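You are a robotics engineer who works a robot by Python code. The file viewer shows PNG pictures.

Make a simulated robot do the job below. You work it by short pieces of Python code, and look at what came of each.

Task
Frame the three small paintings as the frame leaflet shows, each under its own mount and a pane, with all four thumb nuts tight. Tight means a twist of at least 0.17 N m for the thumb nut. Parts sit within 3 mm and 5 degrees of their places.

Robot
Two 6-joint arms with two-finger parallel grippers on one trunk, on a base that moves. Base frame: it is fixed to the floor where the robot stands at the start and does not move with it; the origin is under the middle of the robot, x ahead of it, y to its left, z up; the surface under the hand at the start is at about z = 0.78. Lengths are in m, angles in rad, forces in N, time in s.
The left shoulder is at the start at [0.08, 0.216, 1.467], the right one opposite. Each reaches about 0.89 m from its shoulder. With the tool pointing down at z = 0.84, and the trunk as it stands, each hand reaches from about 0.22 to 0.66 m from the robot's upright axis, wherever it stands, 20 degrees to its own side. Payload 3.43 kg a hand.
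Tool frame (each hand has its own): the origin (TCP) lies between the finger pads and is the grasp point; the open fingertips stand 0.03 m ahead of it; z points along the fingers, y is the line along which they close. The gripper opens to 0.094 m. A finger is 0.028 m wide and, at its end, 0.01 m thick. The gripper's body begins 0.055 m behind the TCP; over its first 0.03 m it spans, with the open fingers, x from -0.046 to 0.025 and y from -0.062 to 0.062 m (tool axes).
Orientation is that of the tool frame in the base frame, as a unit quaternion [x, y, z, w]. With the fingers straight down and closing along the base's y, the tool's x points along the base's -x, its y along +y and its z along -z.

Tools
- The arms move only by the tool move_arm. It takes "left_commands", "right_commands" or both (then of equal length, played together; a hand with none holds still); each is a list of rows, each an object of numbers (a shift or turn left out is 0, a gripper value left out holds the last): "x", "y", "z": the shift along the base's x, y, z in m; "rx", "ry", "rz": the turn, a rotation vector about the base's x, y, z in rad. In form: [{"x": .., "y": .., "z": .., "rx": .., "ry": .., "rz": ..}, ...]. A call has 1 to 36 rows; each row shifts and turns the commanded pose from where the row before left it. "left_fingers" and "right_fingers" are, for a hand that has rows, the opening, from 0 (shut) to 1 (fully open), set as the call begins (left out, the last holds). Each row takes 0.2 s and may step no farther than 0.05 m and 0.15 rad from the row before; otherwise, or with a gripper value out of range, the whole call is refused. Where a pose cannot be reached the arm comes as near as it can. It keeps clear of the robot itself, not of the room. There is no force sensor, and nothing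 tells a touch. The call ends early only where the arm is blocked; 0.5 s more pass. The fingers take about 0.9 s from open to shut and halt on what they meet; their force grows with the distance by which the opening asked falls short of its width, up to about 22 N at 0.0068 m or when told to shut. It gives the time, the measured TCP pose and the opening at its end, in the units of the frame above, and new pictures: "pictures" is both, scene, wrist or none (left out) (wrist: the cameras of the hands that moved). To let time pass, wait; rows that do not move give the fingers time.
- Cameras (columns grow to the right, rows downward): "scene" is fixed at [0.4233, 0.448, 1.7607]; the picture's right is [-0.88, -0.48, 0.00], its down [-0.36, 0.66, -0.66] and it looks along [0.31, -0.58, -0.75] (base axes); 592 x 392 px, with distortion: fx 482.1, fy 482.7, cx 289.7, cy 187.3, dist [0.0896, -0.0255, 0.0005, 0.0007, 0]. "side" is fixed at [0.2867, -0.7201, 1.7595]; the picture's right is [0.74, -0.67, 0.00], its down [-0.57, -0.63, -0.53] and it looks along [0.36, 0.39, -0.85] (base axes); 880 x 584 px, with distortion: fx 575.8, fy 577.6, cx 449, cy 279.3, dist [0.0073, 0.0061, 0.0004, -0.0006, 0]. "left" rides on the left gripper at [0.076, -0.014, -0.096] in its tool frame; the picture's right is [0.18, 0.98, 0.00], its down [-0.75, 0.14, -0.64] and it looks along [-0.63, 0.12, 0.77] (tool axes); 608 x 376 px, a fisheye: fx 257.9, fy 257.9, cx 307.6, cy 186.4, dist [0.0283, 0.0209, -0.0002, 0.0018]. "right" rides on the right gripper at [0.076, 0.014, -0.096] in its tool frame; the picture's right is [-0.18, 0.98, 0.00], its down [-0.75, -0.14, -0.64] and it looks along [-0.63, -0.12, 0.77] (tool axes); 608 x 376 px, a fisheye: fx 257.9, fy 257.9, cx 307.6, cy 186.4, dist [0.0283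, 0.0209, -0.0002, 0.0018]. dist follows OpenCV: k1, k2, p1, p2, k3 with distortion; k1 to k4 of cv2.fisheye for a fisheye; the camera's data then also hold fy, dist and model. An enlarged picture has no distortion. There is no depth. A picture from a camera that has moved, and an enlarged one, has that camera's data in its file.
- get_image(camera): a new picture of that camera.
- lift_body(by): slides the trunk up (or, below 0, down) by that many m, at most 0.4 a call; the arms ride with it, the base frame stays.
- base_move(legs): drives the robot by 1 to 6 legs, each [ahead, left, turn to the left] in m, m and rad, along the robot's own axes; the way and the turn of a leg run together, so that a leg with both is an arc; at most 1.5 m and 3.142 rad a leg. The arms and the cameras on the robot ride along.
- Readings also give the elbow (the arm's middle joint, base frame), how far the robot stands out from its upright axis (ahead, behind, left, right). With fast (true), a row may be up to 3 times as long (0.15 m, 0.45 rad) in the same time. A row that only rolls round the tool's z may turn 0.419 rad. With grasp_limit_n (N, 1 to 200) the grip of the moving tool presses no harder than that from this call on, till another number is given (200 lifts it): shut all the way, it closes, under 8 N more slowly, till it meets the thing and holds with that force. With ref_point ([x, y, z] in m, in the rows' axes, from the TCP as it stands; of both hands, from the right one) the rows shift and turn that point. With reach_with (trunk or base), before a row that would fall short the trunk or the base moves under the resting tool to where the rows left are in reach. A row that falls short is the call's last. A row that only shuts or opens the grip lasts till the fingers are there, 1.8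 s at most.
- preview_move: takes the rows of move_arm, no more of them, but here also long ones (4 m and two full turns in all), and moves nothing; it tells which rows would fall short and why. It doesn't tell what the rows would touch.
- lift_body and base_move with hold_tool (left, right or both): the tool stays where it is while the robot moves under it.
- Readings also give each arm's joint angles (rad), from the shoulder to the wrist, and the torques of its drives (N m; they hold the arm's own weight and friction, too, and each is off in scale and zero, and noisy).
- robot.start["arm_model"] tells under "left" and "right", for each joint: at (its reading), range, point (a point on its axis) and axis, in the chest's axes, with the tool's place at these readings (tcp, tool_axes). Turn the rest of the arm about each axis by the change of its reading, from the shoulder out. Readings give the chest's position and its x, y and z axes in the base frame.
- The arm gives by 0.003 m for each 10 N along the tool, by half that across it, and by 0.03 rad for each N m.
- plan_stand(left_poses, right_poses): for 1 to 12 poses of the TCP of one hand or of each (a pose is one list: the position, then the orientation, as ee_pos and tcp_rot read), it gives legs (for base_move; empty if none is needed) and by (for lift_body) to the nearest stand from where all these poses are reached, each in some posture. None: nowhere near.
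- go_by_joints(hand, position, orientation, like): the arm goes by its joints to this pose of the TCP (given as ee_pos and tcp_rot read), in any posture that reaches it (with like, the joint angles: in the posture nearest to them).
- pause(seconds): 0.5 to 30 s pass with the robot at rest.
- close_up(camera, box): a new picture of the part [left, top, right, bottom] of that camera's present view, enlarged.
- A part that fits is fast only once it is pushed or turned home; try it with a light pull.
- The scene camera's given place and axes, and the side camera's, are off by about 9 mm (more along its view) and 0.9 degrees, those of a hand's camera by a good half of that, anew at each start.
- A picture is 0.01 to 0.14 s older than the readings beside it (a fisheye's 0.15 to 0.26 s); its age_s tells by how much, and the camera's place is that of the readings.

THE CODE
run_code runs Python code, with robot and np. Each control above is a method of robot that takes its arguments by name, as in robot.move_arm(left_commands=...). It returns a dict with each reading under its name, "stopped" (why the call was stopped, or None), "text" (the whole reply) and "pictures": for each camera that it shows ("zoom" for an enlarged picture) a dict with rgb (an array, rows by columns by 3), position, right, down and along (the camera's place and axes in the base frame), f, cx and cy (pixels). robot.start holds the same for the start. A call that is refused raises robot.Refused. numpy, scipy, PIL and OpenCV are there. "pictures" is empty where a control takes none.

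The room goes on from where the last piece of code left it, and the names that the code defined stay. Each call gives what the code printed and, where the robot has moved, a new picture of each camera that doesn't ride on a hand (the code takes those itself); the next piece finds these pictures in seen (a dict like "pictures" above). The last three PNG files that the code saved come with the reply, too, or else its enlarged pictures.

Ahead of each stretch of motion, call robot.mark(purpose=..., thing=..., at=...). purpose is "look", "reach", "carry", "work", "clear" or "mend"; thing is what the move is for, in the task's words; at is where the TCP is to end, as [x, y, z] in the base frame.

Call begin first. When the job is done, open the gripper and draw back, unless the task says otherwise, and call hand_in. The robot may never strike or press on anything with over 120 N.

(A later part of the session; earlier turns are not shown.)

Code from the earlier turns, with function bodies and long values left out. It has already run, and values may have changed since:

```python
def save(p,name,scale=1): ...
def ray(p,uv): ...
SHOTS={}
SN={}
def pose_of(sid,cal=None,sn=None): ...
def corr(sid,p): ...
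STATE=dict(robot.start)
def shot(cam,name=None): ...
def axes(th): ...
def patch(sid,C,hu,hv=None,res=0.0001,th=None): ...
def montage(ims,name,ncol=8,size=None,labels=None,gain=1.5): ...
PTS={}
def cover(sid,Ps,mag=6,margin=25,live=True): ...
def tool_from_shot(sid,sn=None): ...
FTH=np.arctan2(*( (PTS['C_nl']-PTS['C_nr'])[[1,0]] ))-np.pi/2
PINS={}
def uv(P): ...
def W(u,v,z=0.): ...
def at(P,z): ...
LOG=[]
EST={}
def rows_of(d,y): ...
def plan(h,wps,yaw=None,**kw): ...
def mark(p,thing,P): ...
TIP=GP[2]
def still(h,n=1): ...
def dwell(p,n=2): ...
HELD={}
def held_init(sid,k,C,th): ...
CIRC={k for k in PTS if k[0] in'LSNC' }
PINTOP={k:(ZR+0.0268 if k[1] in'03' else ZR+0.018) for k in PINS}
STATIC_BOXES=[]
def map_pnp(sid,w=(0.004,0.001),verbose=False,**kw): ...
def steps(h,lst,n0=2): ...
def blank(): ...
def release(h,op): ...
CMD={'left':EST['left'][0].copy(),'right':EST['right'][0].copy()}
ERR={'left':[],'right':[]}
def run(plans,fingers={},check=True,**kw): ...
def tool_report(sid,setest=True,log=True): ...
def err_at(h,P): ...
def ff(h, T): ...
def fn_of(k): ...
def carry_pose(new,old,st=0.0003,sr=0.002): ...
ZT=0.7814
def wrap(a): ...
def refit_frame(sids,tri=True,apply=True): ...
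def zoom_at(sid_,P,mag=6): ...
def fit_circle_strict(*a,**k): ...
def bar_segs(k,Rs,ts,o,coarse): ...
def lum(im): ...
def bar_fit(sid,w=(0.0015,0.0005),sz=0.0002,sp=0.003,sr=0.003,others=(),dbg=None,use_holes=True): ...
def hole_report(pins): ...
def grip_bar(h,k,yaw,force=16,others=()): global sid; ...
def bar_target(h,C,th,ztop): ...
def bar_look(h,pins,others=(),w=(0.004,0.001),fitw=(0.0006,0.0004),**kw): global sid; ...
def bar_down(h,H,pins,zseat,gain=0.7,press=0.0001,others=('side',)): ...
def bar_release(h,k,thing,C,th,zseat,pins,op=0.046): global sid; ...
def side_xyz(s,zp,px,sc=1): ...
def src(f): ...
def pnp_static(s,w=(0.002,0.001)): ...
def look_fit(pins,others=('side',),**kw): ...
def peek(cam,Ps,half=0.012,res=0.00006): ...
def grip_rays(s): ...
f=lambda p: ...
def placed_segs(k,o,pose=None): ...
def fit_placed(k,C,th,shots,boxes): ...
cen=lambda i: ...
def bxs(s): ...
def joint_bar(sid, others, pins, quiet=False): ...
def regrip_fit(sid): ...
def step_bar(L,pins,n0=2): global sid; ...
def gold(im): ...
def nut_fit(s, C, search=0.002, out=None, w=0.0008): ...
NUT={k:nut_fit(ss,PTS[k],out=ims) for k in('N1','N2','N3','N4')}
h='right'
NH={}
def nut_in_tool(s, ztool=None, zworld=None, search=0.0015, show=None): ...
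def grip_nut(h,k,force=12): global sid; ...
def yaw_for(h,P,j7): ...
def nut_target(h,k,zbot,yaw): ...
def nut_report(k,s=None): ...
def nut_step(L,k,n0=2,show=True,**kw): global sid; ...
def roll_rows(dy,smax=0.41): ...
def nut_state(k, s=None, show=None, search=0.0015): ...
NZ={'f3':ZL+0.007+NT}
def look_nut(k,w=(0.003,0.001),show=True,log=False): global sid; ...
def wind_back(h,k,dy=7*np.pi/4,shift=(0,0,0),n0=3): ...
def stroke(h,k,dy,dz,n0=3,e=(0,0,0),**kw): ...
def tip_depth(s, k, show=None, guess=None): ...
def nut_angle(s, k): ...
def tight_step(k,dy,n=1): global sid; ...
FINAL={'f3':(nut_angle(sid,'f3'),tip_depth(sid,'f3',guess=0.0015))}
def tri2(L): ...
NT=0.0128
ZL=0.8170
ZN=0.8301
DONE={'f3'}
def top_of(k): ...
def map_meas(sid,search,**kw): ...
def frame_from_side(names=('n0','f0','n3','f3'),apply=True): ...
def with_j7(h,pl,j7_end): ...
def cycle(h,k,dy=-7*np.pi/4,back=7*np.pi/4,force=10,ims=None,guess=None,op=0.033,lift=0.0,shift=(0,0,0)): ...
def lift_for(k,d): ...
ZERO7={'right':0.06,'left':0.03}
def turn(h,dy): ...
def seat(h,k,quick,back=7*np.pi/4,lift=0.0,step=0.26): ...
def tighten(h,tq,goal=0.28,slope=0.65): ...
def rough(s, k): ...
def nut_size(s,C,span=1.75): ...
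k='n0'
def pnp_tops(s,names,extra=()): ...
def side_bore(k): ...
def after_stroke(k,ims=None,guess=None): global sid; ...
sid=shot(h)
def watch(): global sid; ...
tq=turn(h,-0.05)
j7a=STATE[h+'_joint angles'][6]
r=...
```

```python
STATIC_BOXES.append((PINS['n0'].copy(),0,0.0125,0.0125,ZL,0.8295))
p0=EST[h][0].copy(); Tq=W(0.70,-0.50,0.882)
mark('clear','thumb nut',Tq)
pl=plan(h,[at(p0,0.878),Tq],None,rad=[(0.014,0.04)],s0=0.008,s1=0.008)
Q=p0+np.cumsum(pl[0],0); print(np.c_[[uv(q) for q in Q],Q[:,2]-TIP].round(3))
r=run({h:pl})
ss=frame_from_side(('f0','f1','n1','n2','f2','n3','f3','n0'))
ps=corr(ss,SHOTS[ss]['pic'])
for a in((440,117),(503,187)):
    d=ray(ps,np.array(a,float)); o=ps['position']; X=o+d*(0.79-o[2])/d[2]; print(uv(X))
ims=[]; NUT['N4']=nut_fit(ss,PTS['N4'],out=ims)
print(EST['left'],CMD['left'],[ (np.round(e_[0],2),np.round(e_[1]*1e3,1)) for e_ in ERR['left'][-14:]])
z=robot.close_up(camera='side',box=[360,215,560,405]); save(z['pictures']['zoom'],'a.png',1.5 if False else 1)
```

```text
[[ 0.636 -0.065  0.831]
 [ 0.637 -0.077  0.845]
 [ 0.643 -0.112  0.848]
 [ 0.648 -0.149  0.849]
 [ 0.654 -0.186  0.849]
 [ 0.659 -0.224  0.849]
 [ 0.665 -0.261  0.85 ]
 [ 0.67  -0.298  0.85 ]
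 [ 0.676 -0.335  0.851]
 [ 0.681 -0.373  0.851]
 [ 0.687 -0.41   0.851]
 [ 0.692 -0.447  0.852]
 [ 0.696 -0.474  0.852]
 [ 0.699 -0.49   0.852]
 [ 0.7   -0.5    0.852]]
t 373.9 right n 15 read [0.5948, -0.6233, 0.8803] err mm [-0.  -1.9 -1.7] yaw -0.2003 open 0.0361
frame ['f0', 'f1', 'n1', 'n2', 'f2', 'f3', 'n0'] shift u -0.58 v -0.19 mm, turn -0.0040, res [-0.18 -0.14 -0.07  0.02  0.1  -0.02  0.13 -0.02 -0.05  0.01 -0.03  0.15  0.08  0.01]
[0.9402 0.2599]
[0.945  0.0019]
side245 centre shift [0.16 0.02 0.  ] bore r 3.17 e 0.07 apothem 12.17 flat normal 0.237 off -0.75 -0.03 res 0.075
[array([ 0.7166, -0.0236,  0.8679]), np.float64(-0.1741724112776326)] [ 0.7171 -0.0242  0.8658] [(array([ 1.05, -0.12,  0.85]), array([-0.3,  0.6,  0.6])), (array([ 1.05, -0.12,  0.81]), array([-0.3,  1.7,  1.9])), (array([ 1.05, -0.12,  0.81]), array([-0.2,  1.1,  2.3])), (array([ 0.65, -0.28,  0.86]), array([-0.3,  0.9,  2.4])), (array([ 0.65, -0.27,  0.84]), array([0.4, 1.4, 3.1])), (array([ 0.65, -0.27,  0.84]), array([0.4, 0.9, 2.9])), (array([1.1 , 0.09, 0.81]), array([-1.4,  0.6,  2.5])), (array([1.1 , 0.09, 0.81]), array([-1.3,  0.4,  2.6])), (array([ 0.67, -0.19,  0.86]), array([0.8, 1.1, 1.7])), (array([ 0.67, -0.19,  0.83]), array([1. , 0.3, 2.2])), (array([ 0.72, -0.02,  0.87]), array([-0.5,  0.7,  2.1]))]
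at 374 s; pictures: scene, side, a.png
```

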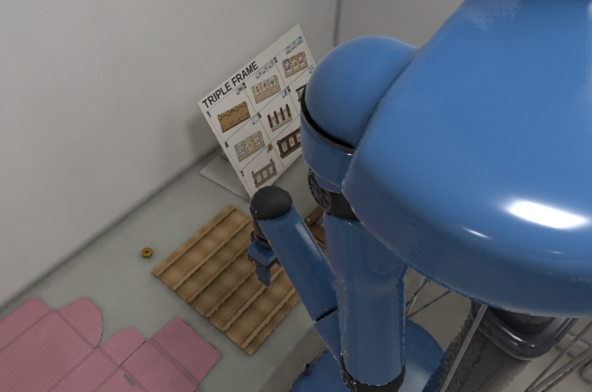

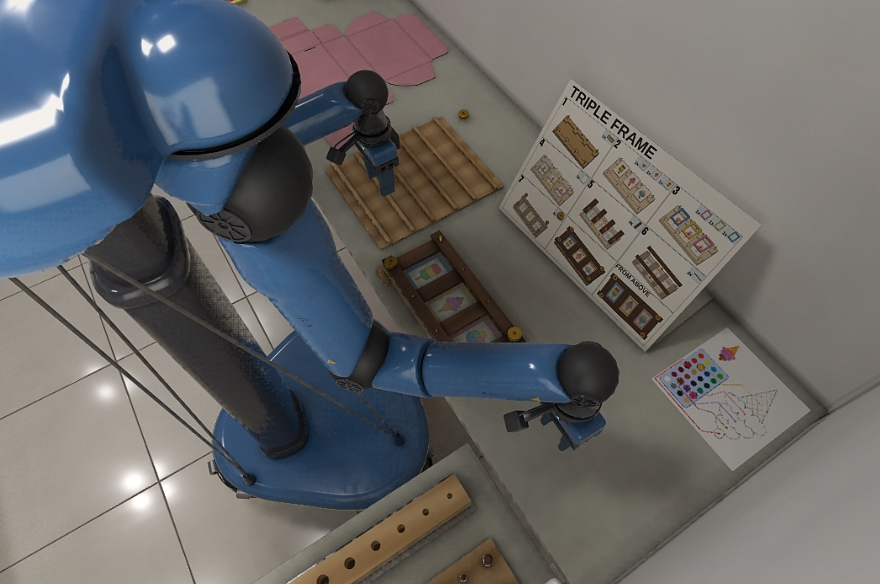

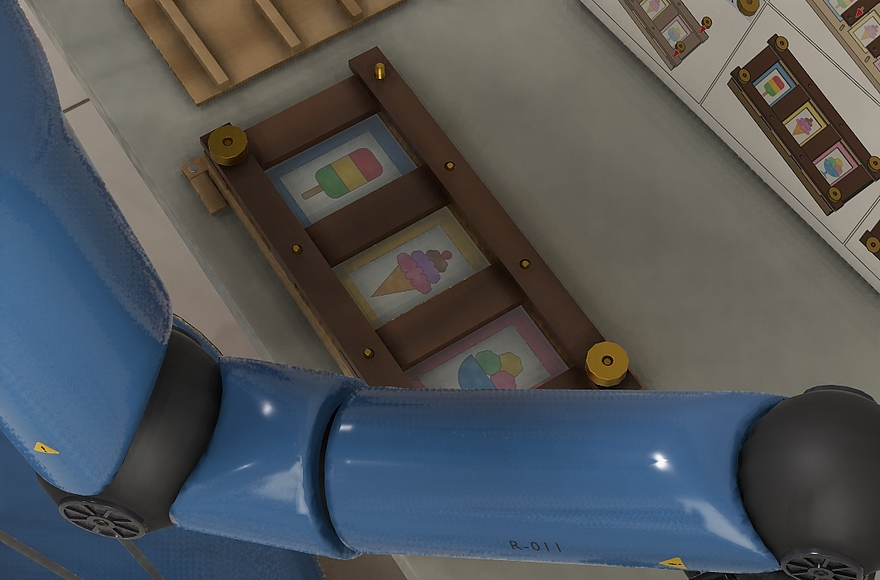

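```python
h='left'; CIRC.discard('N1'); cN=NUT['N4'][0]; cN=(cN+PTS['N4'])/2; yN=0.22+np.pi/2; p0=EST[h][0].copy()
G=ff(h,at(cN,ZT+0.0035+TIP)); print(G,yN,uv(G),err_at(h,G))
mark('reach','thumb nut',G)
pl=dwell(plan(h,[at(G,0.866),G],yN,rad=[(0.07,0.032)],s0=0.008,s1=0.002,yspan=(0.0,0.88)))
Q=p0+np.cumsum(pl[0],0); print(np.c_[[uv(q) for q in Q],Q[:,2]-TIP,EST[h][1]+np.cumsum(pl[1])].round(3))
r=run({h:pl},{h:0.037})
sid=shot(h); map_pnp(sid); tool_report(sid); print((EST[h][0]-cN)@np.array(axes(yN)).T*1e3, r[h+'_joint angles'],r[h+'_joint torques'],ERR[h][-1])
nut_size(sid,PTS['N4'])
save(SHOTS[sid]['pic'],'a.png',2)
```

```text
[1.0204 0.0501 0.8145] 1.7907963267948965 [0.9933 0.2389] [-0.0011  0.0006  0.0025]
[[ 0.719  0.115  0.838 -0.134]
 [ 0.738  0.124  0.838 -0.037]
 [ 0.76   0.133  0.838  0.093]
 [ 0.778  0.141  0.837  0.223]
 [ 0.794  0.149  0.837  0.353]
 [ 0.81   0.156  0.837  0.482]
 [ 0.825  0.163  0.837  0.612]
 [ 0.84   0.17   0.837  0.742]
 [ 0.855  0.176  0.837  0.872]
 [ 0.87   0.183  0.837  1.002]
 [ 0.885  0.19   0.837  1.132]
 [ 0.901  0.197  0.837  1.262]
 [ 0.917  0.205  0.837  1.391]
 [ 0.936  0.213  0.836  1.521]
 [ 0.957  0.222  0.834  1.651]
 [ 0.981  0.233  0.826  1.775]
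 [ 0.993  0.239  0.81   1.791]
 [ 0.993  0.239  0.798  1.791]
 [ 0.993  0.239  0.791  1.791]
 [ 0.993  0.239  0.787  1.791]
 [ 0.993  0.239  0.784  1.791]
 [ 0.993  0.239  0.784  1.791]
 [ 0.993  0.239  0.784  1.791]]
t 378.5 left n 23 read [1.0218, 0.0498, 0.8141] err mm [ 1.4 -0.3 -0.4] yaw 1.7918 open 0.0369
pnp left246 n 2 rms 0.001 med 0.000 corr [ 0.  -0.  -0.   0.3  2.1  1. ] sd [2.5  2.5  2.5  0.81 1.64 2.83]
  used [] ['N4'] edges 0
tool left246 tcp [1.0204 0.0496 0.8154] tip [1.0204 0.0495 0.7855] yaw 1.7922 lean ahead -0.0042 left -0.0003 vs read [-1.4 -0.2  1.3]
[-0.5786 -0.5164] [0.286, 0.377, 0.0, 1.272, 0.002, -1.648, 1.847] [-0.44, 15.14, 0.85, 8.02, 0.05, -0.26, 0.03] (array([1.0204, 0.0495, 0.8154]), array([-0.0005,  0.0001,  0.0031]))
left246 apothem 12.158 off 0.013 -0.293 res 0.037 bore 3.344; tool z 0.8154
at 379 s; pictures: scene, side, a.png
```

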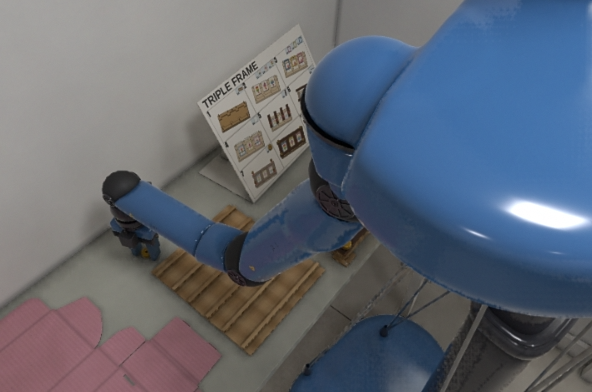

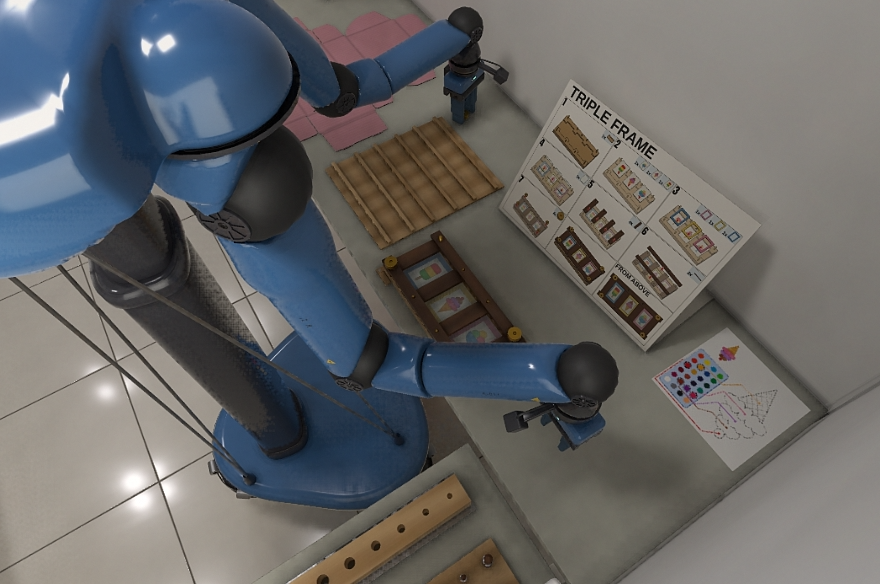

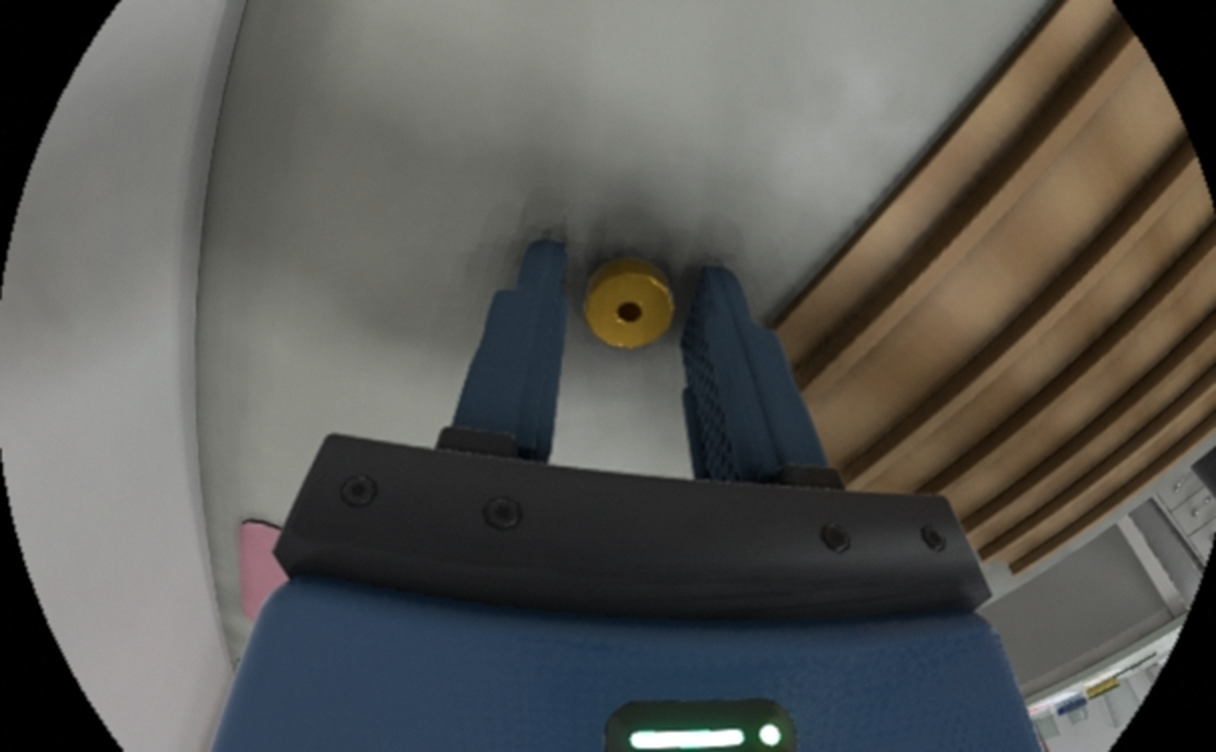

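```python
SN[sid][3:]+=0.0008*(PTS['N4']-pose_of(sid)[1])/(pose_of(sid)[1][2]-0.7938); tool_report(sid,log=False)
old=sid; r=run({h:still(h)},{h:0.0},grasp_limit_n=12); CIRC.discard('N4'); NH.pop(h,None); print(r[h+'_joint torques'])
sid=shot(h); carry_pose(sid,old,0.0003,0.002); tool_report(sid,log=False)
ims=[]; NH[h]=nut_in_tool(sid,zworld=0.7938,show=ims); montage(ims,'a.png',gain=1.8)
R,t=tool_from_shot(sid); HELD.clear(); HELD.update(hand=h,dims=(0.012,0.012,NT)); held_init(sid,'N4',t+R@NH[h],EST[h][1])
k='f0'; S7={'right':1,'left':-1}
print('left j7 zero',np.mean([e_['left_joint torques'][6] for e_ in LOG]),np.std([e_['left_joint torques'][6] for e_ in LOG]),'right',np.median([e_['right_joint torques'][6] for e_ in LOG]))
y0_=yaw_for(h,PINS[k],-2.93); T=nut_target(h,k,PINTOP[k]+0.003,y0_); T=ff(h,T); p0=EST[h][0].copy(); print(y0_,T,err_at(h,T))
pl=dwell(plan(h,[at(p0,0.874),at(T,0.876),T],y0_,rad=[(0.035,0.06),(0.04,0.010)],s0=0.006,s1=0.002,yspan=(0.1,0.95)))
Q=p0+np.cumsum(pl[0],0); Y=EST[h][1]+np.cumsum(pl[1]); print(np.c_[[uv(q) for q in Q],Q[:,2]-0.0335,[yaw_for(h,q,y) for q,y in zip(Q,Y)]].round(3))
rows=rows_of(*pl)+[dict(z=-0.012)]+[dict(rz=-0.97)]*6
print(robot.preview_move(left_commands=rows)['text'][:600])
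```

```text
tool left246 tcp [1.0202 0.0501 0.8146] tip [1.0202 0.05   0.7847] yaw 1.7922 lean ahead -0.0042 left -0.0003 vs read [-1.6  0.3  0.5]
t 380.0 left n 1 read [1.0201, 0.0496, 0.8126] err mm [-0.1 -0.4 -2. ] yaw 1.7918 open 0.0236
[-0.18, 15.01, 0.75, 7.88, 0.08, -0.12, 0.02]
tool left247 tcp [1.0202 0.0501 0.8146] tip [1.0202 0.05   0.7847] yaw 1.7922 lean ahead -0.0042 left -0.0003 vs read [0.1 0.5 2. ]
  nut in tool [-0.76  0.07 20.84] r 3.34 e 0.02
left j7 zero 0.01684729064039409 0.023861491330623902 right 0.06
1.9548360769349098 [ 0.7217 -0.2025  0.865 ] [0.0004 0.0009 0.0023]
[[ 0.993  0.239  0.789 -1.849]
 [ 0.993  0.239  0.806 -1.849]
 [ 0.984  0.227  0.832 -1.874]
 [ 0.961  0.199  0.841 -1.943]
 [ 0.937  0.169  0.841 -2.025]
 [ 0.913  0.14   0.841 -2.117]
 [ 0.889  0.11   0.841 -2.22 ]
 [ 0.865  0.08   0.842 -2.331]
 [ 0.841  0.051  0.842 -2.45 ]
 [ 0.817  0.021  0.842 -2.574]
 [ 0.793 -0.008  0.842 -2.7  ]
 [ 0.772 -0.034  0.842 -2.808]
 [ 0.76  -0.049  0.842 -2.872]
 [ 0.752 -0.058  0.84  -2.907]
 [ 0.749 -0.063  0.837 -2.925]
 [ 0.747 -0.065  0.834 -2.933]
 [ 0.747 -0.065  0.831 -2.933]
 [ 0.747 -0.065  0.831 -2.933]
 [ 0.747 -0.065  0.831 -2.933]]
every row is in reach
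at 380 s; pictures: scene, side, a.png
```

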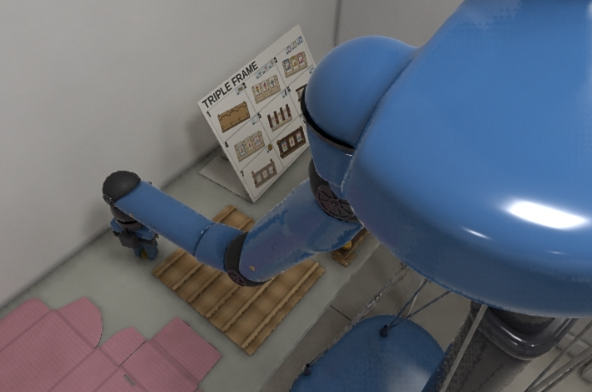

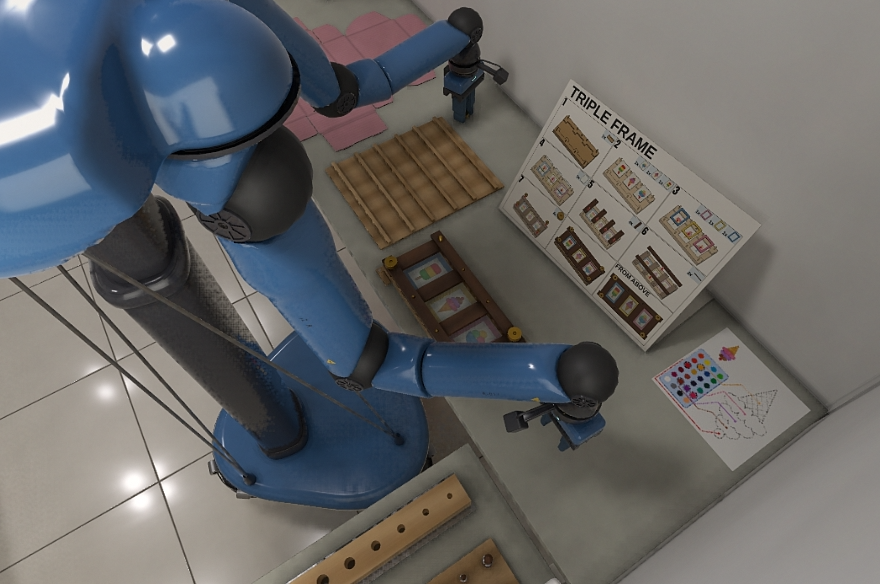

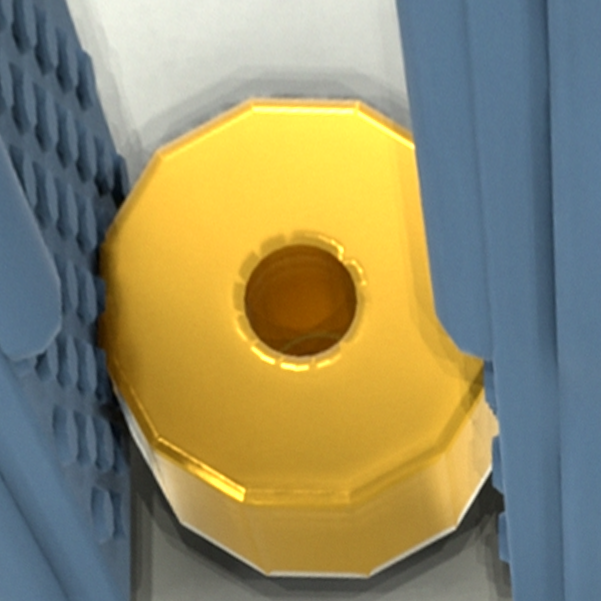

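```python
BUSY=k; T[2]+=0.001; ZERO7['left']=0.017
pl=dwell(plan(h,[at(p0,0.874),at(T,0.877),T],y0_,rad=[(0.035,0.06),(0.04,0.010)],s0=0.006,s1=0.002,yspan=(0.1,0.95)))
mark('carry','thumb nut',at(T,ZN+0.02))
r=run({h:pl}); print(r[h+'_joint angles'],r[h+'_joint torques'])
sid=shot(h); map_pnp(sid,verbose=True); tool_report(sid); e=nut_report(k)
save(SHOTS[sid]['pic'],'a.png',2)
ss=shot('side'); P=at(PINS[k],0.83); cover(ss,[P]); sc=shot('scene'); cover(sc,[P])
montage([patch(ss,P,0.03,res=0.0001,th=FTH)[0],patch(sc,P,0.03,res=0.0001,th=FTH)[0]],'b.png',gain=2)
```

```text
t 383.9 left n 19 read [0.7231, -0.2034, 0.865] err mm [ 1.4 -0.9 -1. ] yaw 1.9478 open 0.0236
[-0.639, -0.024, 0.0, 1.96, -0.002, -1.939, 2.929] [-0.2, 7.95, 0.69, 7.91, 0.0, -0.21, -0.01]
pnp left248 n 14 rms 0.068 med 0.022 corr [-0.6  1.3 -0.6  0.3  2.7  0. ] sd [1.   2.18 0.66 0.09 0.11 0.29]
  used [] ['Tf1', 'Tn0', 'Tn1', 'Tn2'] edges 6
[ 0.   -0.01 -0.03  0.1   0.08  0.07 -0.01  0.02  0.06  0.02 -0.18  0.01  0.09 -0.01  0.  ]
tool left248 tcp [ 0.7223 -0.2028  0.8659] tip [ 0.7222 -0.2028  0.8359] yaw 1.9490 lean ahead 0.0030 left 0.0026 vs read [-0.8  0.6  0.9]
  nut over f0: du -0.52 dv -0.62, underside 3.90 over the tip, 15.22 over the bar
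at 384 s; pictures: scene, side, a.png, b.png
```

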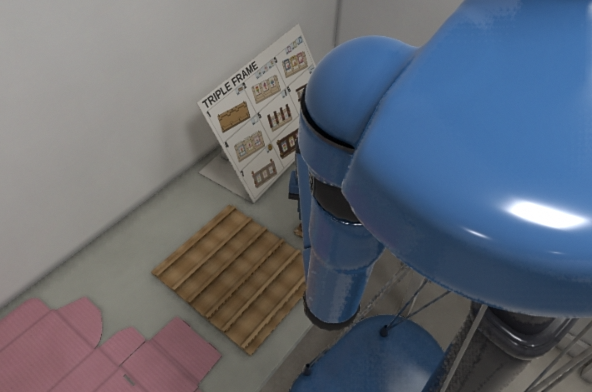

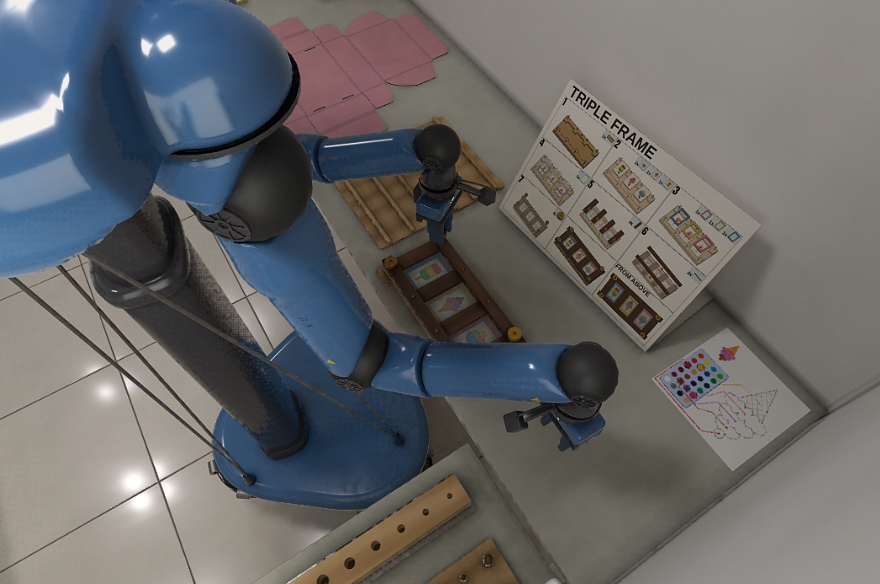

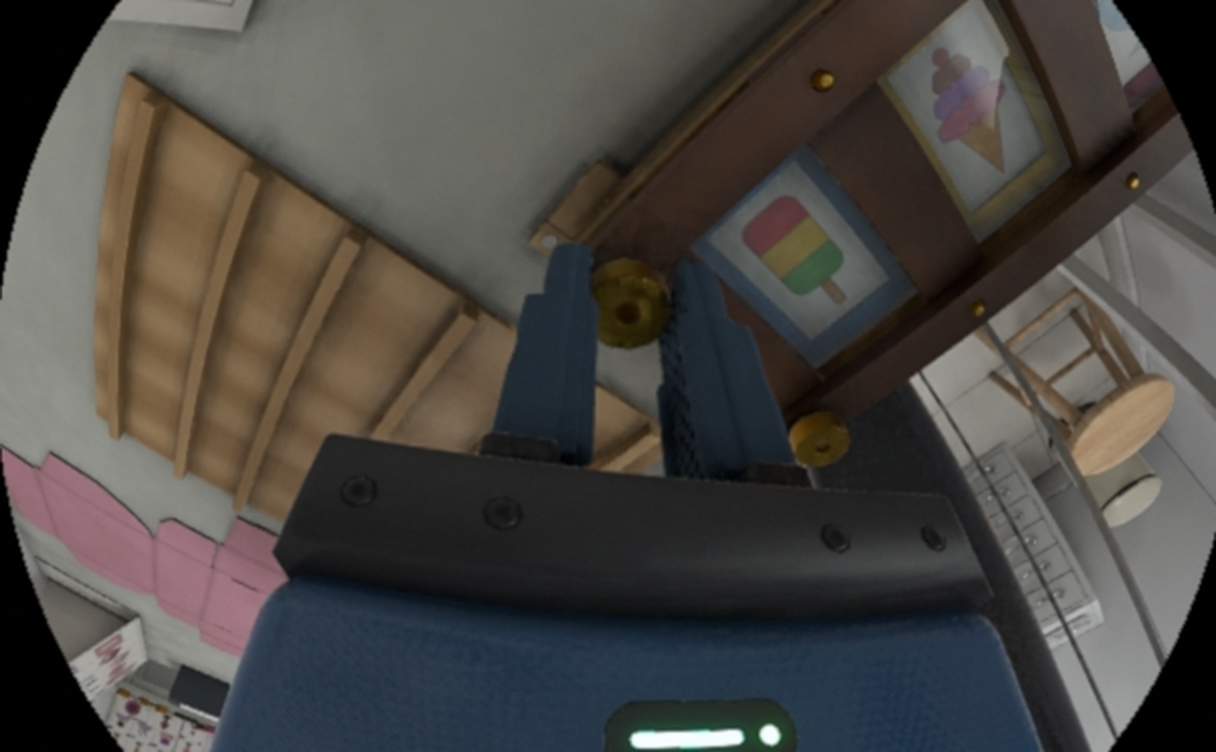

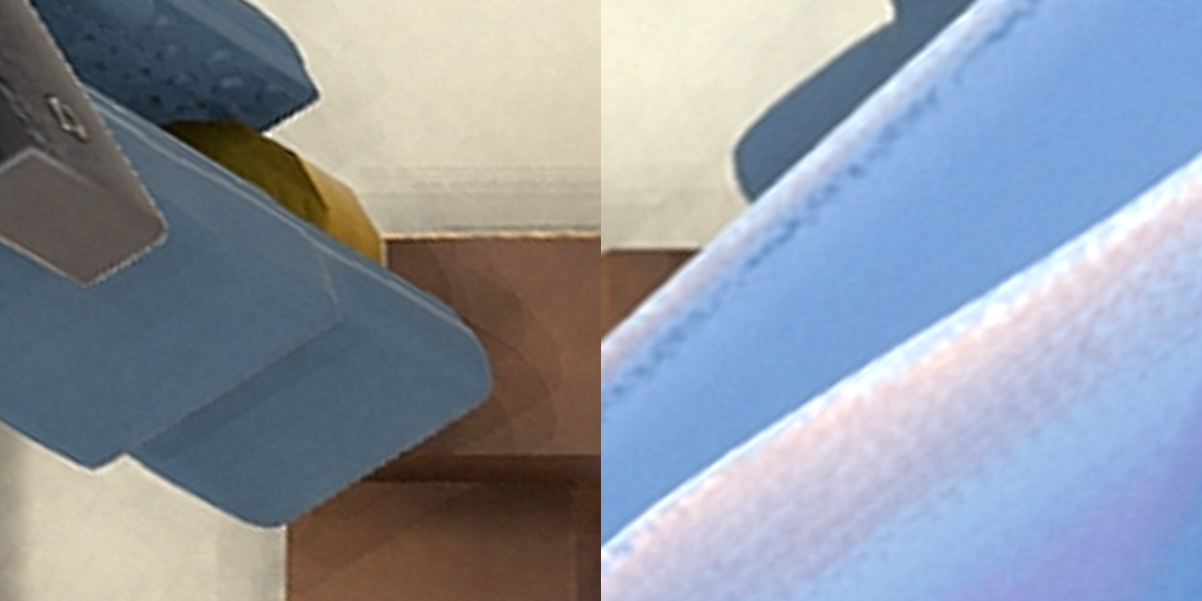

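```python
NAMES=('f1','n1','n2','n0','C_fl')
pnp_tops(sid,NAMES); e=nut_report(k)
e=nut_step([[-e[0]*0.8,-e[1]*0.8,-1.5],[0,0,-0.9]],k,show=False)
pnp_tops(sid,NAMES); e=nut_report(k); blank()
```

```text
pnp left248 n 16 rms 0.073 med 0.045 corr [-2.  -2.9 -0.   0.2  2.9  0.5] sd [1.2  1.18 0.67 0.08 0.12 0.13]
[-0.   -0.02 -0.03  0.09  0.08  0.07 -0.04  0.1  -0.03  0.01  0.18 -0.07  0.    0.11  0.02 -0.07  0.  ]
tool left248 tcp [ 0.7222 -0.2026  0.8664] tip [ 0.7223 -0.2026  0.8364] yaw 1.9496 lean ahead 0.0001 left -0.0008 vs read [-0.9  0.8  1.4]
  nut over f0: du -0.46 dv -0.49, underside 4.41 over the tip, 15.72 over the bar
t 384.8 left n 4 read [0.7234, -0.2042, 0.8633] err mm [ 0.7 -1.9 -0.7] yaw 1.9478 open 0.0236
[-0.639, -0.024, 0.0, 1.955, -0.002, -1.934, 2.929] [-0.56, 8.83, 0.53, 7.51, -0.01, -0.17, 0.01] None
pnp left251 n 14 rms 0.046 med 0.019 corr [-1.2  4.5 -1.   0.1  2.3 -0.1] sd [0.97 2.33 0.68 0.09 0.11 0.32]
  used [] ['Tf1', 'Tn0', 'Tn1', 'Tn2'] edges 6
tool left251 tcp [ 0.7225 -0.2029  0.8645] tip [ 0.7224 -0.2028  0.8346] yaw 1.9487 lean ahead 0.0032 left 0.0034 vs read [-0.9  1.3  1.2]
cmd [ 0.37  0.39 -2.4 ] 0.0000 got [ 0.17 -0.17 -1.84] -0.0009 est-cmd [-0.45 -0.05  3.26]
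  nut in tool [-0.66  0.13 20.84] r 3.37 e 0.05
  nut over f0: du -0.30 dv -0.66, underside 2.57 over the tip, 13.89 over the bar
pnp left251 n 16 rms 0.085 med 0.050 corr [-2.3 -0.9 -0.1 -0.   2.5  0.6] sd [1.18 1.1  0.6  0.08 0.12 0.12]
[ 0.   -0.02 -0.03  0.1   0.08  0.07 -0.04  0.09 -0.06  0.01  0.27 -0.05  0.01  0.07  0.02 -0.05  0.  ]
tool left251 tcp [ 0.7224 -0.2027  0.8651] tip [ 0.7224 -0.2027  0.8352] yaw 1.9496 lean ahead 0.0002 left -0.0013 vs read [-1.   1.5  1.8]
  nut over f0: du -0.26 dv -0.51, underside 3.18 over the tip, 14.50 over the bar
at 385 s; pictures: scene, side, z.png
```

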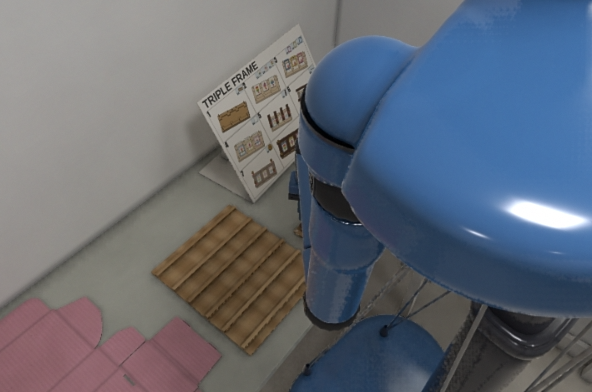

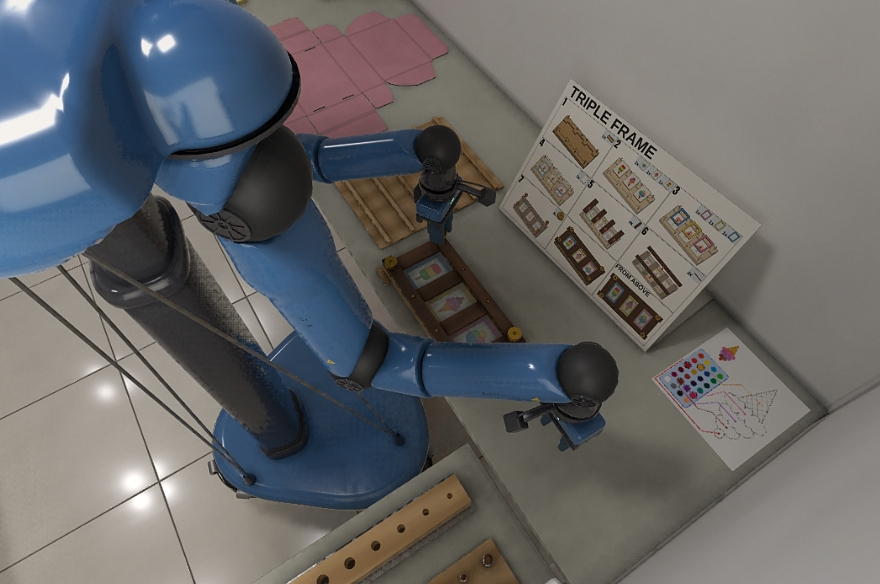

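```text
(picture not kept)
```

```python
e=nut_step([[0,0,-2.0],[0,0,-1.4],[0,0,-1.6]],k,show=False)
pnp_tops(sid,NAMES); e=nut_report(k); blank()
```

```text
t 385.9 left n 5 read [0.7216, -0.203, 0.8576] err mm [-0.8 -0.3 -2.5] yaw 1.9578 open 0.0227
[-0.639, -0.03, 0.0, 1.941, -0.002, -1.916, 2.937] [-0.47, 8.46, 0.74, 7.73, 0.03, -0.23, 0.04] None
pnp left252 n 12 rms 0.030 med 0.014 corr [ 0.7 -1.4 -2.5  1.1  3.6  0.1] sd [1.52 2.27 0.96 0.09 0.13 0.32]
  used [] ['Tf1', 'Tn0', 'Tn1'] edges 6
tool left252 tcp [ 0.7224 -0.2025  0.8587] tip [ 0.7224 -0.2023  0.8287] yaw 1.9578 lean ahead 0.0043 left -0.0019 vs read [0.8 0.5 1.1]
cmd [ 0.  0. -5.] 0.0000 got [-0.14  0.36 -6.43] 0.0082 est-cmd [-0.48  0.47  2.45]
  nut in tool [-0.83  0.12 20.84] r 3.42 e 0.05
  nut over f0: du -0.41 dv -0.15, underside -3.24 over the tip, 8.08 over the bar
pnp left252 n 16 rms 0.081 med 0.048 corr [-2.8 -1.9 -2.1  1.1  3.8  0. ] sd [1.21 1.14 0.69 0.08 0.13 0.13]
[ 0.01 -0.01 -0.03  0.09  0.08  0.07 -0.05  0.16 -0.03  0.01  0.21 -0.07 -0.    0.08  0.02 -0.06  0.  ]
tool left252 tcp [ 0.7223 -0.2022  0.8586] tip [ 0.7224 -0.2021  0.8287] yaw 1.9583 lean ahead 0.0008 left -0.0011 vs read [0.7 0.8 1. ]
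  nut over f0: du -0.44 dv 0.00, underside -3.32 over the tip, 8.00 over the bar
at 386 s; pictures: scene, side, z.png
```

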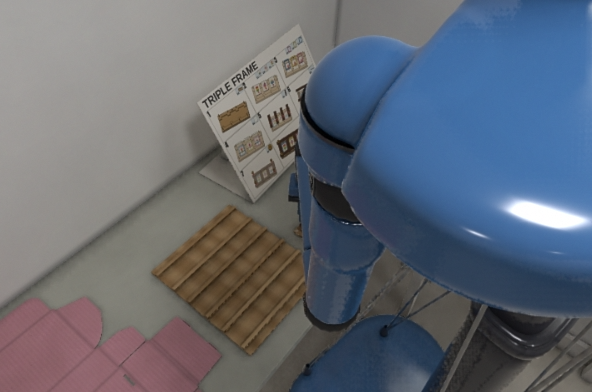

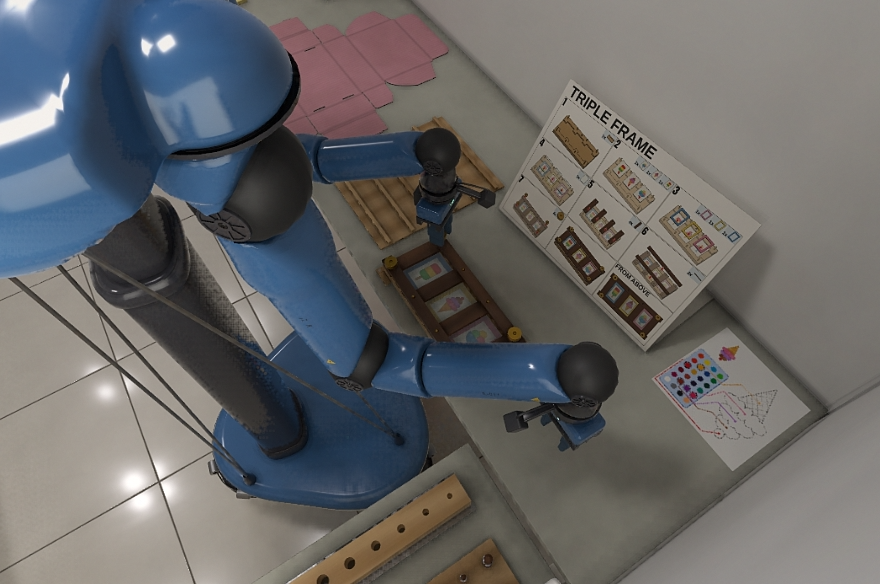

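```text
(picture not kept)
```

```python
mark('work','thumb nut',at(PINS[k],ZN+0.02))
e=nut_step([[0.15,0,-2.0],[0,0,-1.7]],k,show=False)
pnp_tops(sid,NAMES); e=nut_report(k); NZ[k]=0.8343
zoom_at(sid,at(PINS[k],NZ[k])); SHOTS[sid]['tiles']=SHOTS[sid]['tiles'][-1:]; nut_state(k); nut_angle(sid,k)
ims=[]; tip_depth(sid,k,ims,guess=0.0057)
montage(ims+[patch(sid,at(PINS[k],NZ[k]),0.016,res=0.00006,th=EST[h][1])[0]],'a.png',gain=2)
```

```text
t 386.8 left n 4 read [0.7227, -0.202, 0.8542] err mm [ 0.2  0.2 -0.7] yaw 1.9578 open 0.0227
[-0.639, -0.033, 0.0, 1.934, -0.002, -1.904, 2.936] [-0.2, 8.29, 0.61, 8.16, -0.02, -0.38, 0.01] None
pnp left253 n 12 rms 0.059 med 0.028 corr [ 0.4  1.4 -2.9 -0.3  1.9 -0.1] sd [1.54 2.28 1.05 0.1  0.14 0.33]
  used [] ['Tf1', 'Tn0', 'Tn1'] edges 6
tool left253 tcp [ 0.7227 -0.2023  0.8547] tip [ 0.7227 -0.2022  0.8247] yaw 1.9560 lean ahead 0.0029 left 0.0008 vs read [ 0.  -0.3  0.5]
cmd [ 0.15  0.   -3.7 ] 0.0000 got [ 0.31 -0.01 -3.98] -0.0023 est-cmd [-0.33  0.59  2.1 ]
  nut in tool [-0.84  0.06 20.84] r 3.33 e 0.04
  nut over f0: du -0.14 dv -0.01, underside -7.29 over the tip, 4.03 over the bar
pnp left253 n 16 rms 0.180 med 0.042 corr [-2.   0.   1.  -0.6  2.5 -0. ] sd [1.63 1.93 1.22 0.16 0.19 0.24]
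[-0.   -0.03 -0.06  0.04  0.01 -0.02 -0.17  0.64 -0.02  0.03  0.16 -0.16 -0.07  0.    0.19 -0.11  0.  ]
tool left253 tcp [ 0.7224 -0.2017  0.8547] tip [ 0.7224 -0.2017  0.8247] yaw 1.9599 lean ahead 0.0001 left 0.0005 vs read [-0.3  0.3  0.5]
  nut over f0: du -0.51 dv 0.44, underside -7.26 over the tip, 4.06 over the bar
  nut on f0: top z 0.83501, gap to bar 5.21, lateral 0.04, bore r 3.31 e 0.05; in tool [-0.12 -0.12 19.7 ]
  flats at 14.4 deg (mod 30), to the tool -7.9 deg, res 0.013
  tip 5.35 mm under the top (lateral 0.18)
at 387 s; pictures: scene, side, a.png
```

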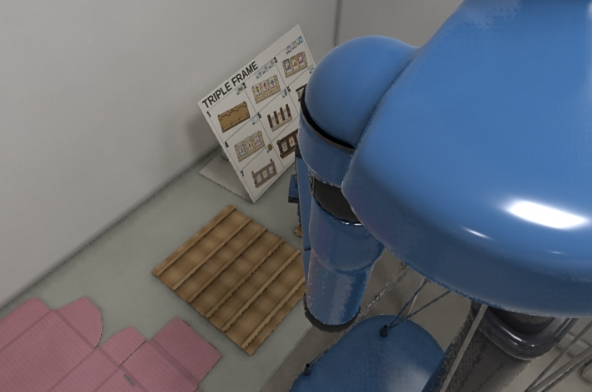

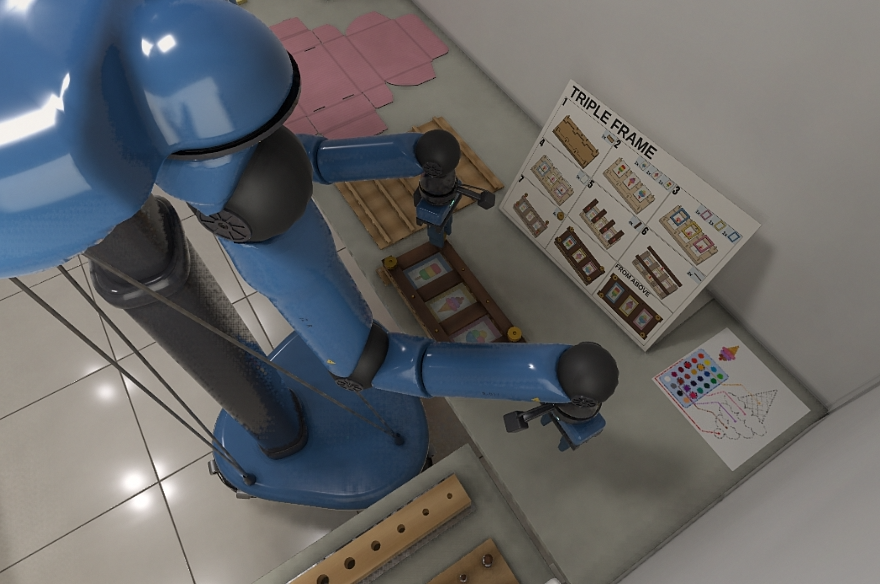

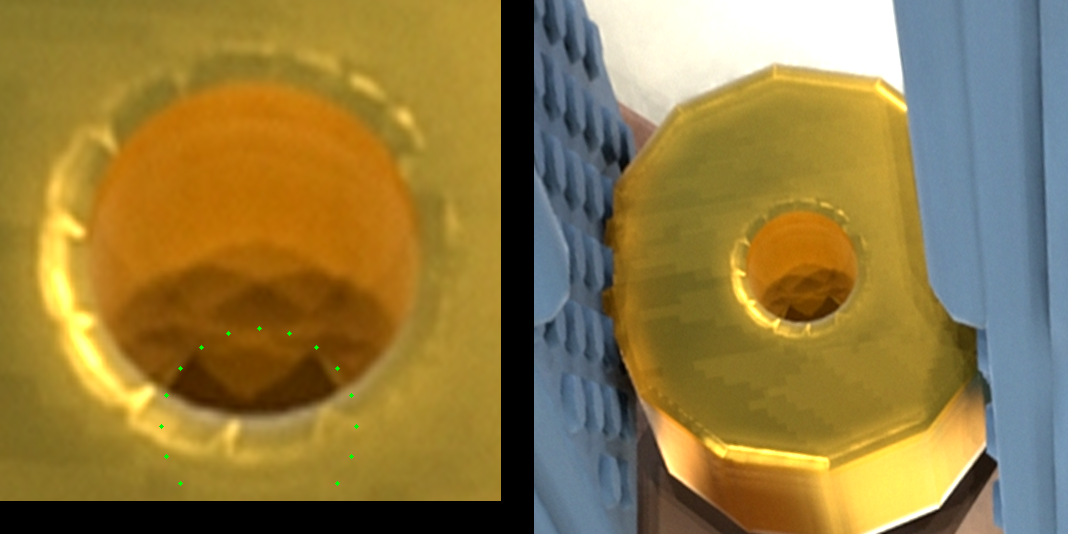

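```python
HELD.clear(); ims=[]
r=stroke(h,k,-5.84,-0.00095); NZ[k]=0.8331
D=[after_stroke(k,ims,guess=0.0044)]
montage(ims,'a.png',5,(360,360),gain=1.8)
```

```text
t 390.5 left n 18 read [0.7222, -0.2045, 0.8527] err mm [-0.2 -2.8 -1.1] yaw 2.3925 open 0.0227
[-0.641, -0.031, 0.0, 1.929, -0.002, -1.899, -2.909] [0.02, 7.69, 0.69, 7.68, -0.12, -0.05, 0.03] None
pnp left254 n 15 rms 0.193 med 0.064 corr [-2.2  2.1 -1.5 -1.5  3.9 -0.3] sd [1.65 2.24 0.91 0.13 0.17 0.26]
  used [] ['C_fl', 'Tf2', 'Tn1', 'Tn2'] edges 7
tool left254 tcp [ 0.7221 -0.2021  0.8528] tip [ 0.7221 -0.2021  0.8228] yaw 2.3918 lean ahead 0.0002 left 0.0003 vs read [-0.1  2.4  0.1]
  nut on f0: top z 0.83326, gap to bar 3.46, lateral 0.56, bore r 3.28 e 0.04; in tool [-0.12 -0.68 19.51]
  flats at 10.2 deg (mod 30), to the tool -6.9 deg, res 0.034
  est-cmd [-0.93  0.69  1.16]
  tip 4.62 mm under the top (lateral 0.02)
at 391 s; pictures: scene, side, a.png
```

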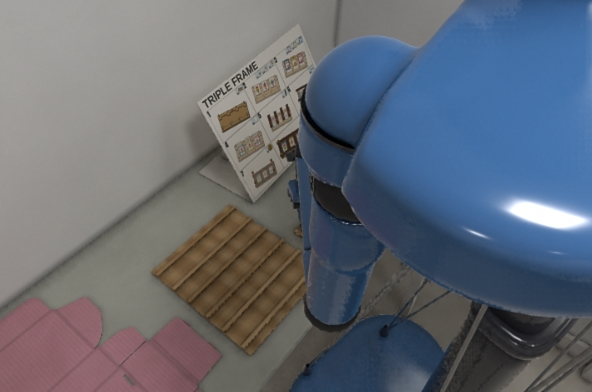

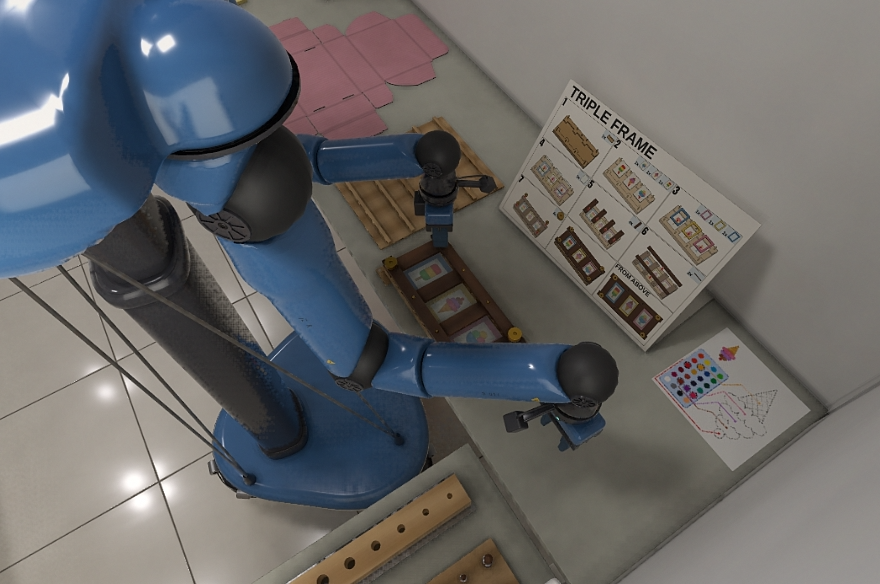

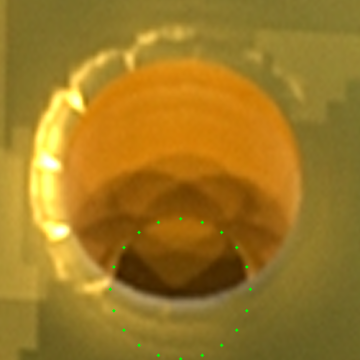

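```python
ims=[]
for i in range(3):
    lf=lift_for(k,D[-1]); lf=lf if abs(lf)>0.0007 else 0; print('lift',lf)
    D.append(cycle(h,k,ims=ims,guess=D[-1]-0.000875,lift=lf))
    if D[-1]<0.0026: break
montage(ims,'a.png',5,(360,360),gain=1.8); print(np.round(np.array(D)*1e3,2))
```

```text
lift 0.0007559079651701106
t 391.3 left n 1 read [0.7223, -0.202, 0.8523] err mm [ 0.2  0.1 -0.5] yaw 2.3925 open 0.0326
t 394.7 left n 15 read [0.7236, -0.204, 0.854] err mm [ 1.5 -1.9  0.5] yaw 1.6132 open 0.0326
[-0.639, -0.028, 0.0, 1.93, -0.003, -1.906, 2.59] [-0.43, 8.4, 0.76, 7.8, 0.02, -0.29, 0.02] None
t 395.6 left n 1 read [0.723, -0.2024, 0.8548] err mm [ 0.9 -0.3  1.3] yaw 1.6132 open 0.0229
t 399.3 left n 18 read [0.7235, -0.2016, 0.8533] err mm [1.4 0.5 0.6] yaw 2.3988 open 0.0229
[-0.639, -0.03, 0.0, 1.929, -0.002, -1.906, -2.908] [-0.66, 8.76, 0.64, 7.03, 0.0, 0.44, 0.0] None
pnp left255 n 15 rms 0.088 med 0.063 corr [-2.   1.8 -1.2 -0.1  2.8 -0.3] sd [1.41 1.5  0.91 0.1  0.15 0.22]
  used [] ['C_fl', 'Tf2', 'Tn1', 'Tn2'] edges 7
tool left255 tcp [ 0.7222 -0.2016  0.8545] tip [ 0.7221 -0.2015  0.8245] yaw 2.3964 lean ahead 0.0051 left -0.0024 vs read [-1.3 -0.   1.2]
  nut on f0: top z 0.83205, gap to bar 2.25, lateral 0.17, bore r 3.31 e 0.04; in tool [ 0.26 -0.17 22.46]
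  flats at 24.0 deg (mod 30), to the tool 6.7 deg, res 0.050
  est-cmd [-0.87  1.35  3.01]
  tip 3.81 mm under the top (lateral 0.02)
lift -0.001
t 400.2 left n 1 read [0.7226, -0.2024, 0.8537] err mm [ 0.5 -0.9 -0.8] yaw 2.3962 open 0.0331
t 403.8 left n 15 read [0.7223, -0.2028, 0.8512] err mm [ 0.2 -1.3 -2.3] yaw 1.6132 open 0.0331
[-0.641, -0.037, 0.0, 1.929, -0.003, -1.892, 2.592] [-0.93, 8.6, 0.79, 7.22, 0.03, -0.11, 0.07] None
t 404.9 left n 1 read [0.7226, -0.2032, 0.8516] err mm [ 0.5 -1.7 -1.9] yaw 1.6132 open 0.0226
t 408.6 left n 18 read [0.722, -0.2045, 0.8488] err mm [-0.1 -3.  -3.8] yaw 2.3899 open 0.0226
[-0.639, -0.035, 0.0, 1.923, -0.002, -1.89, -2.913] [-0.36, 6.16, 0.64, 6.75, 0.02, -0.51, -0.03] None
pnp left256 n 15 rms 0.121 med 0.058 corr [-1.7  2.2  2.3 -0.7  2.8 -1. ] sd [1.34 1.97 0.86 0.12 0.14 0.24]
  used [] ['C_fl', 'Tf2', 'Tn1', 'Tn2'] edges 7
tool left256 tcp [ 0.7224 -0.2021  0.851 ] tip [ 0.7224 -0.2021  0.821 ] yaw 2.3942 lean ahead 0.0007 left -0.0002 vs read [0.4 2.4 2.2]
  nut on f0: top z 0.83118, gap to bar 1.38, lateral 0.43, bore r 3.31 e 0.05; in tool [-0.34 -0.41 19.78]
  flats at 10.9 deg (mod 30), to the tool -6.3 deg, res 0.030
  est-cmd [-0.58  0.73  1.33]
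  tip 2.88 mm under the top (lateral -0.02)
lift 0.0008376765351181259
t 409.7 left n 1 read [0.7225, -0.2025, 0.8503] err mm [ 0.1 -0.4 -0.7] yaw 2.3988 open 0.0327
t 413.1 left n 15 read [0.7236, -0.2036, 0.8522] err mm [ 1.2 -1.5  0.4] yaw 1.6132 open 0.0327
[-0.639, -0.031, 0.0, 1.923, -0.002, -1.895, 2.59] [-0.22, 7.7, 0.76, 8.05, 0.01, -0.3, -0.04] None
t 414.3 left n 1 read [0.7225, -0.2023, 0.8506] err mm [ 0.1 -0.2 -1.2] yaw 1.6132 open 0.0228
t 418.0 left n 18 read [0.7228, -0.2036, 0.8509] err mm [ 0.4 -1.5 -0. ] yaw 2.3925 open 0.0228
[-0.639, -0.035, 0.0, 1.925, -0.002, -1.894, -2.911] [-0.11, 8.38, 0.6, 7.61, -0.17, -0.07, -0.01] None
pnp left257 n 15 rms 0.099 med 0.075 corr [-2.   2.9  1.7  0.3  2.6 -0.7] sd [1.54 1.44 0.83 0.1  0.17 0.24]
  used [] ['C_fl', 'Tf2', 'Tn1', 'Tn2'] edges 7
tool left257 tcp [ 0.7219 -0.2016  0.851 ] tip [ 0.7218 -0.2016  0.821 ] yaw 2.3949 lean ahead 0.0032 left 0.0012 vs read [-0.9  2.   0.1]
  nut on f0: top z 0.82994, gap to bar 0.14, lateral 0.48, bore r 3.33 e 0.05; in tool [ 0.43 -0.41 21.02]
  flats at 24.3 deg (mod 30), to the tool 7.0 deg, res 0.032
  est-cmd [-1.17  1.26  1.37]
  tip 1.97 mm under the top (lateral 0.02)
[4.62 3.81 2.88 1.97]
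at 418 s; pictures: scene, side, a.png
```

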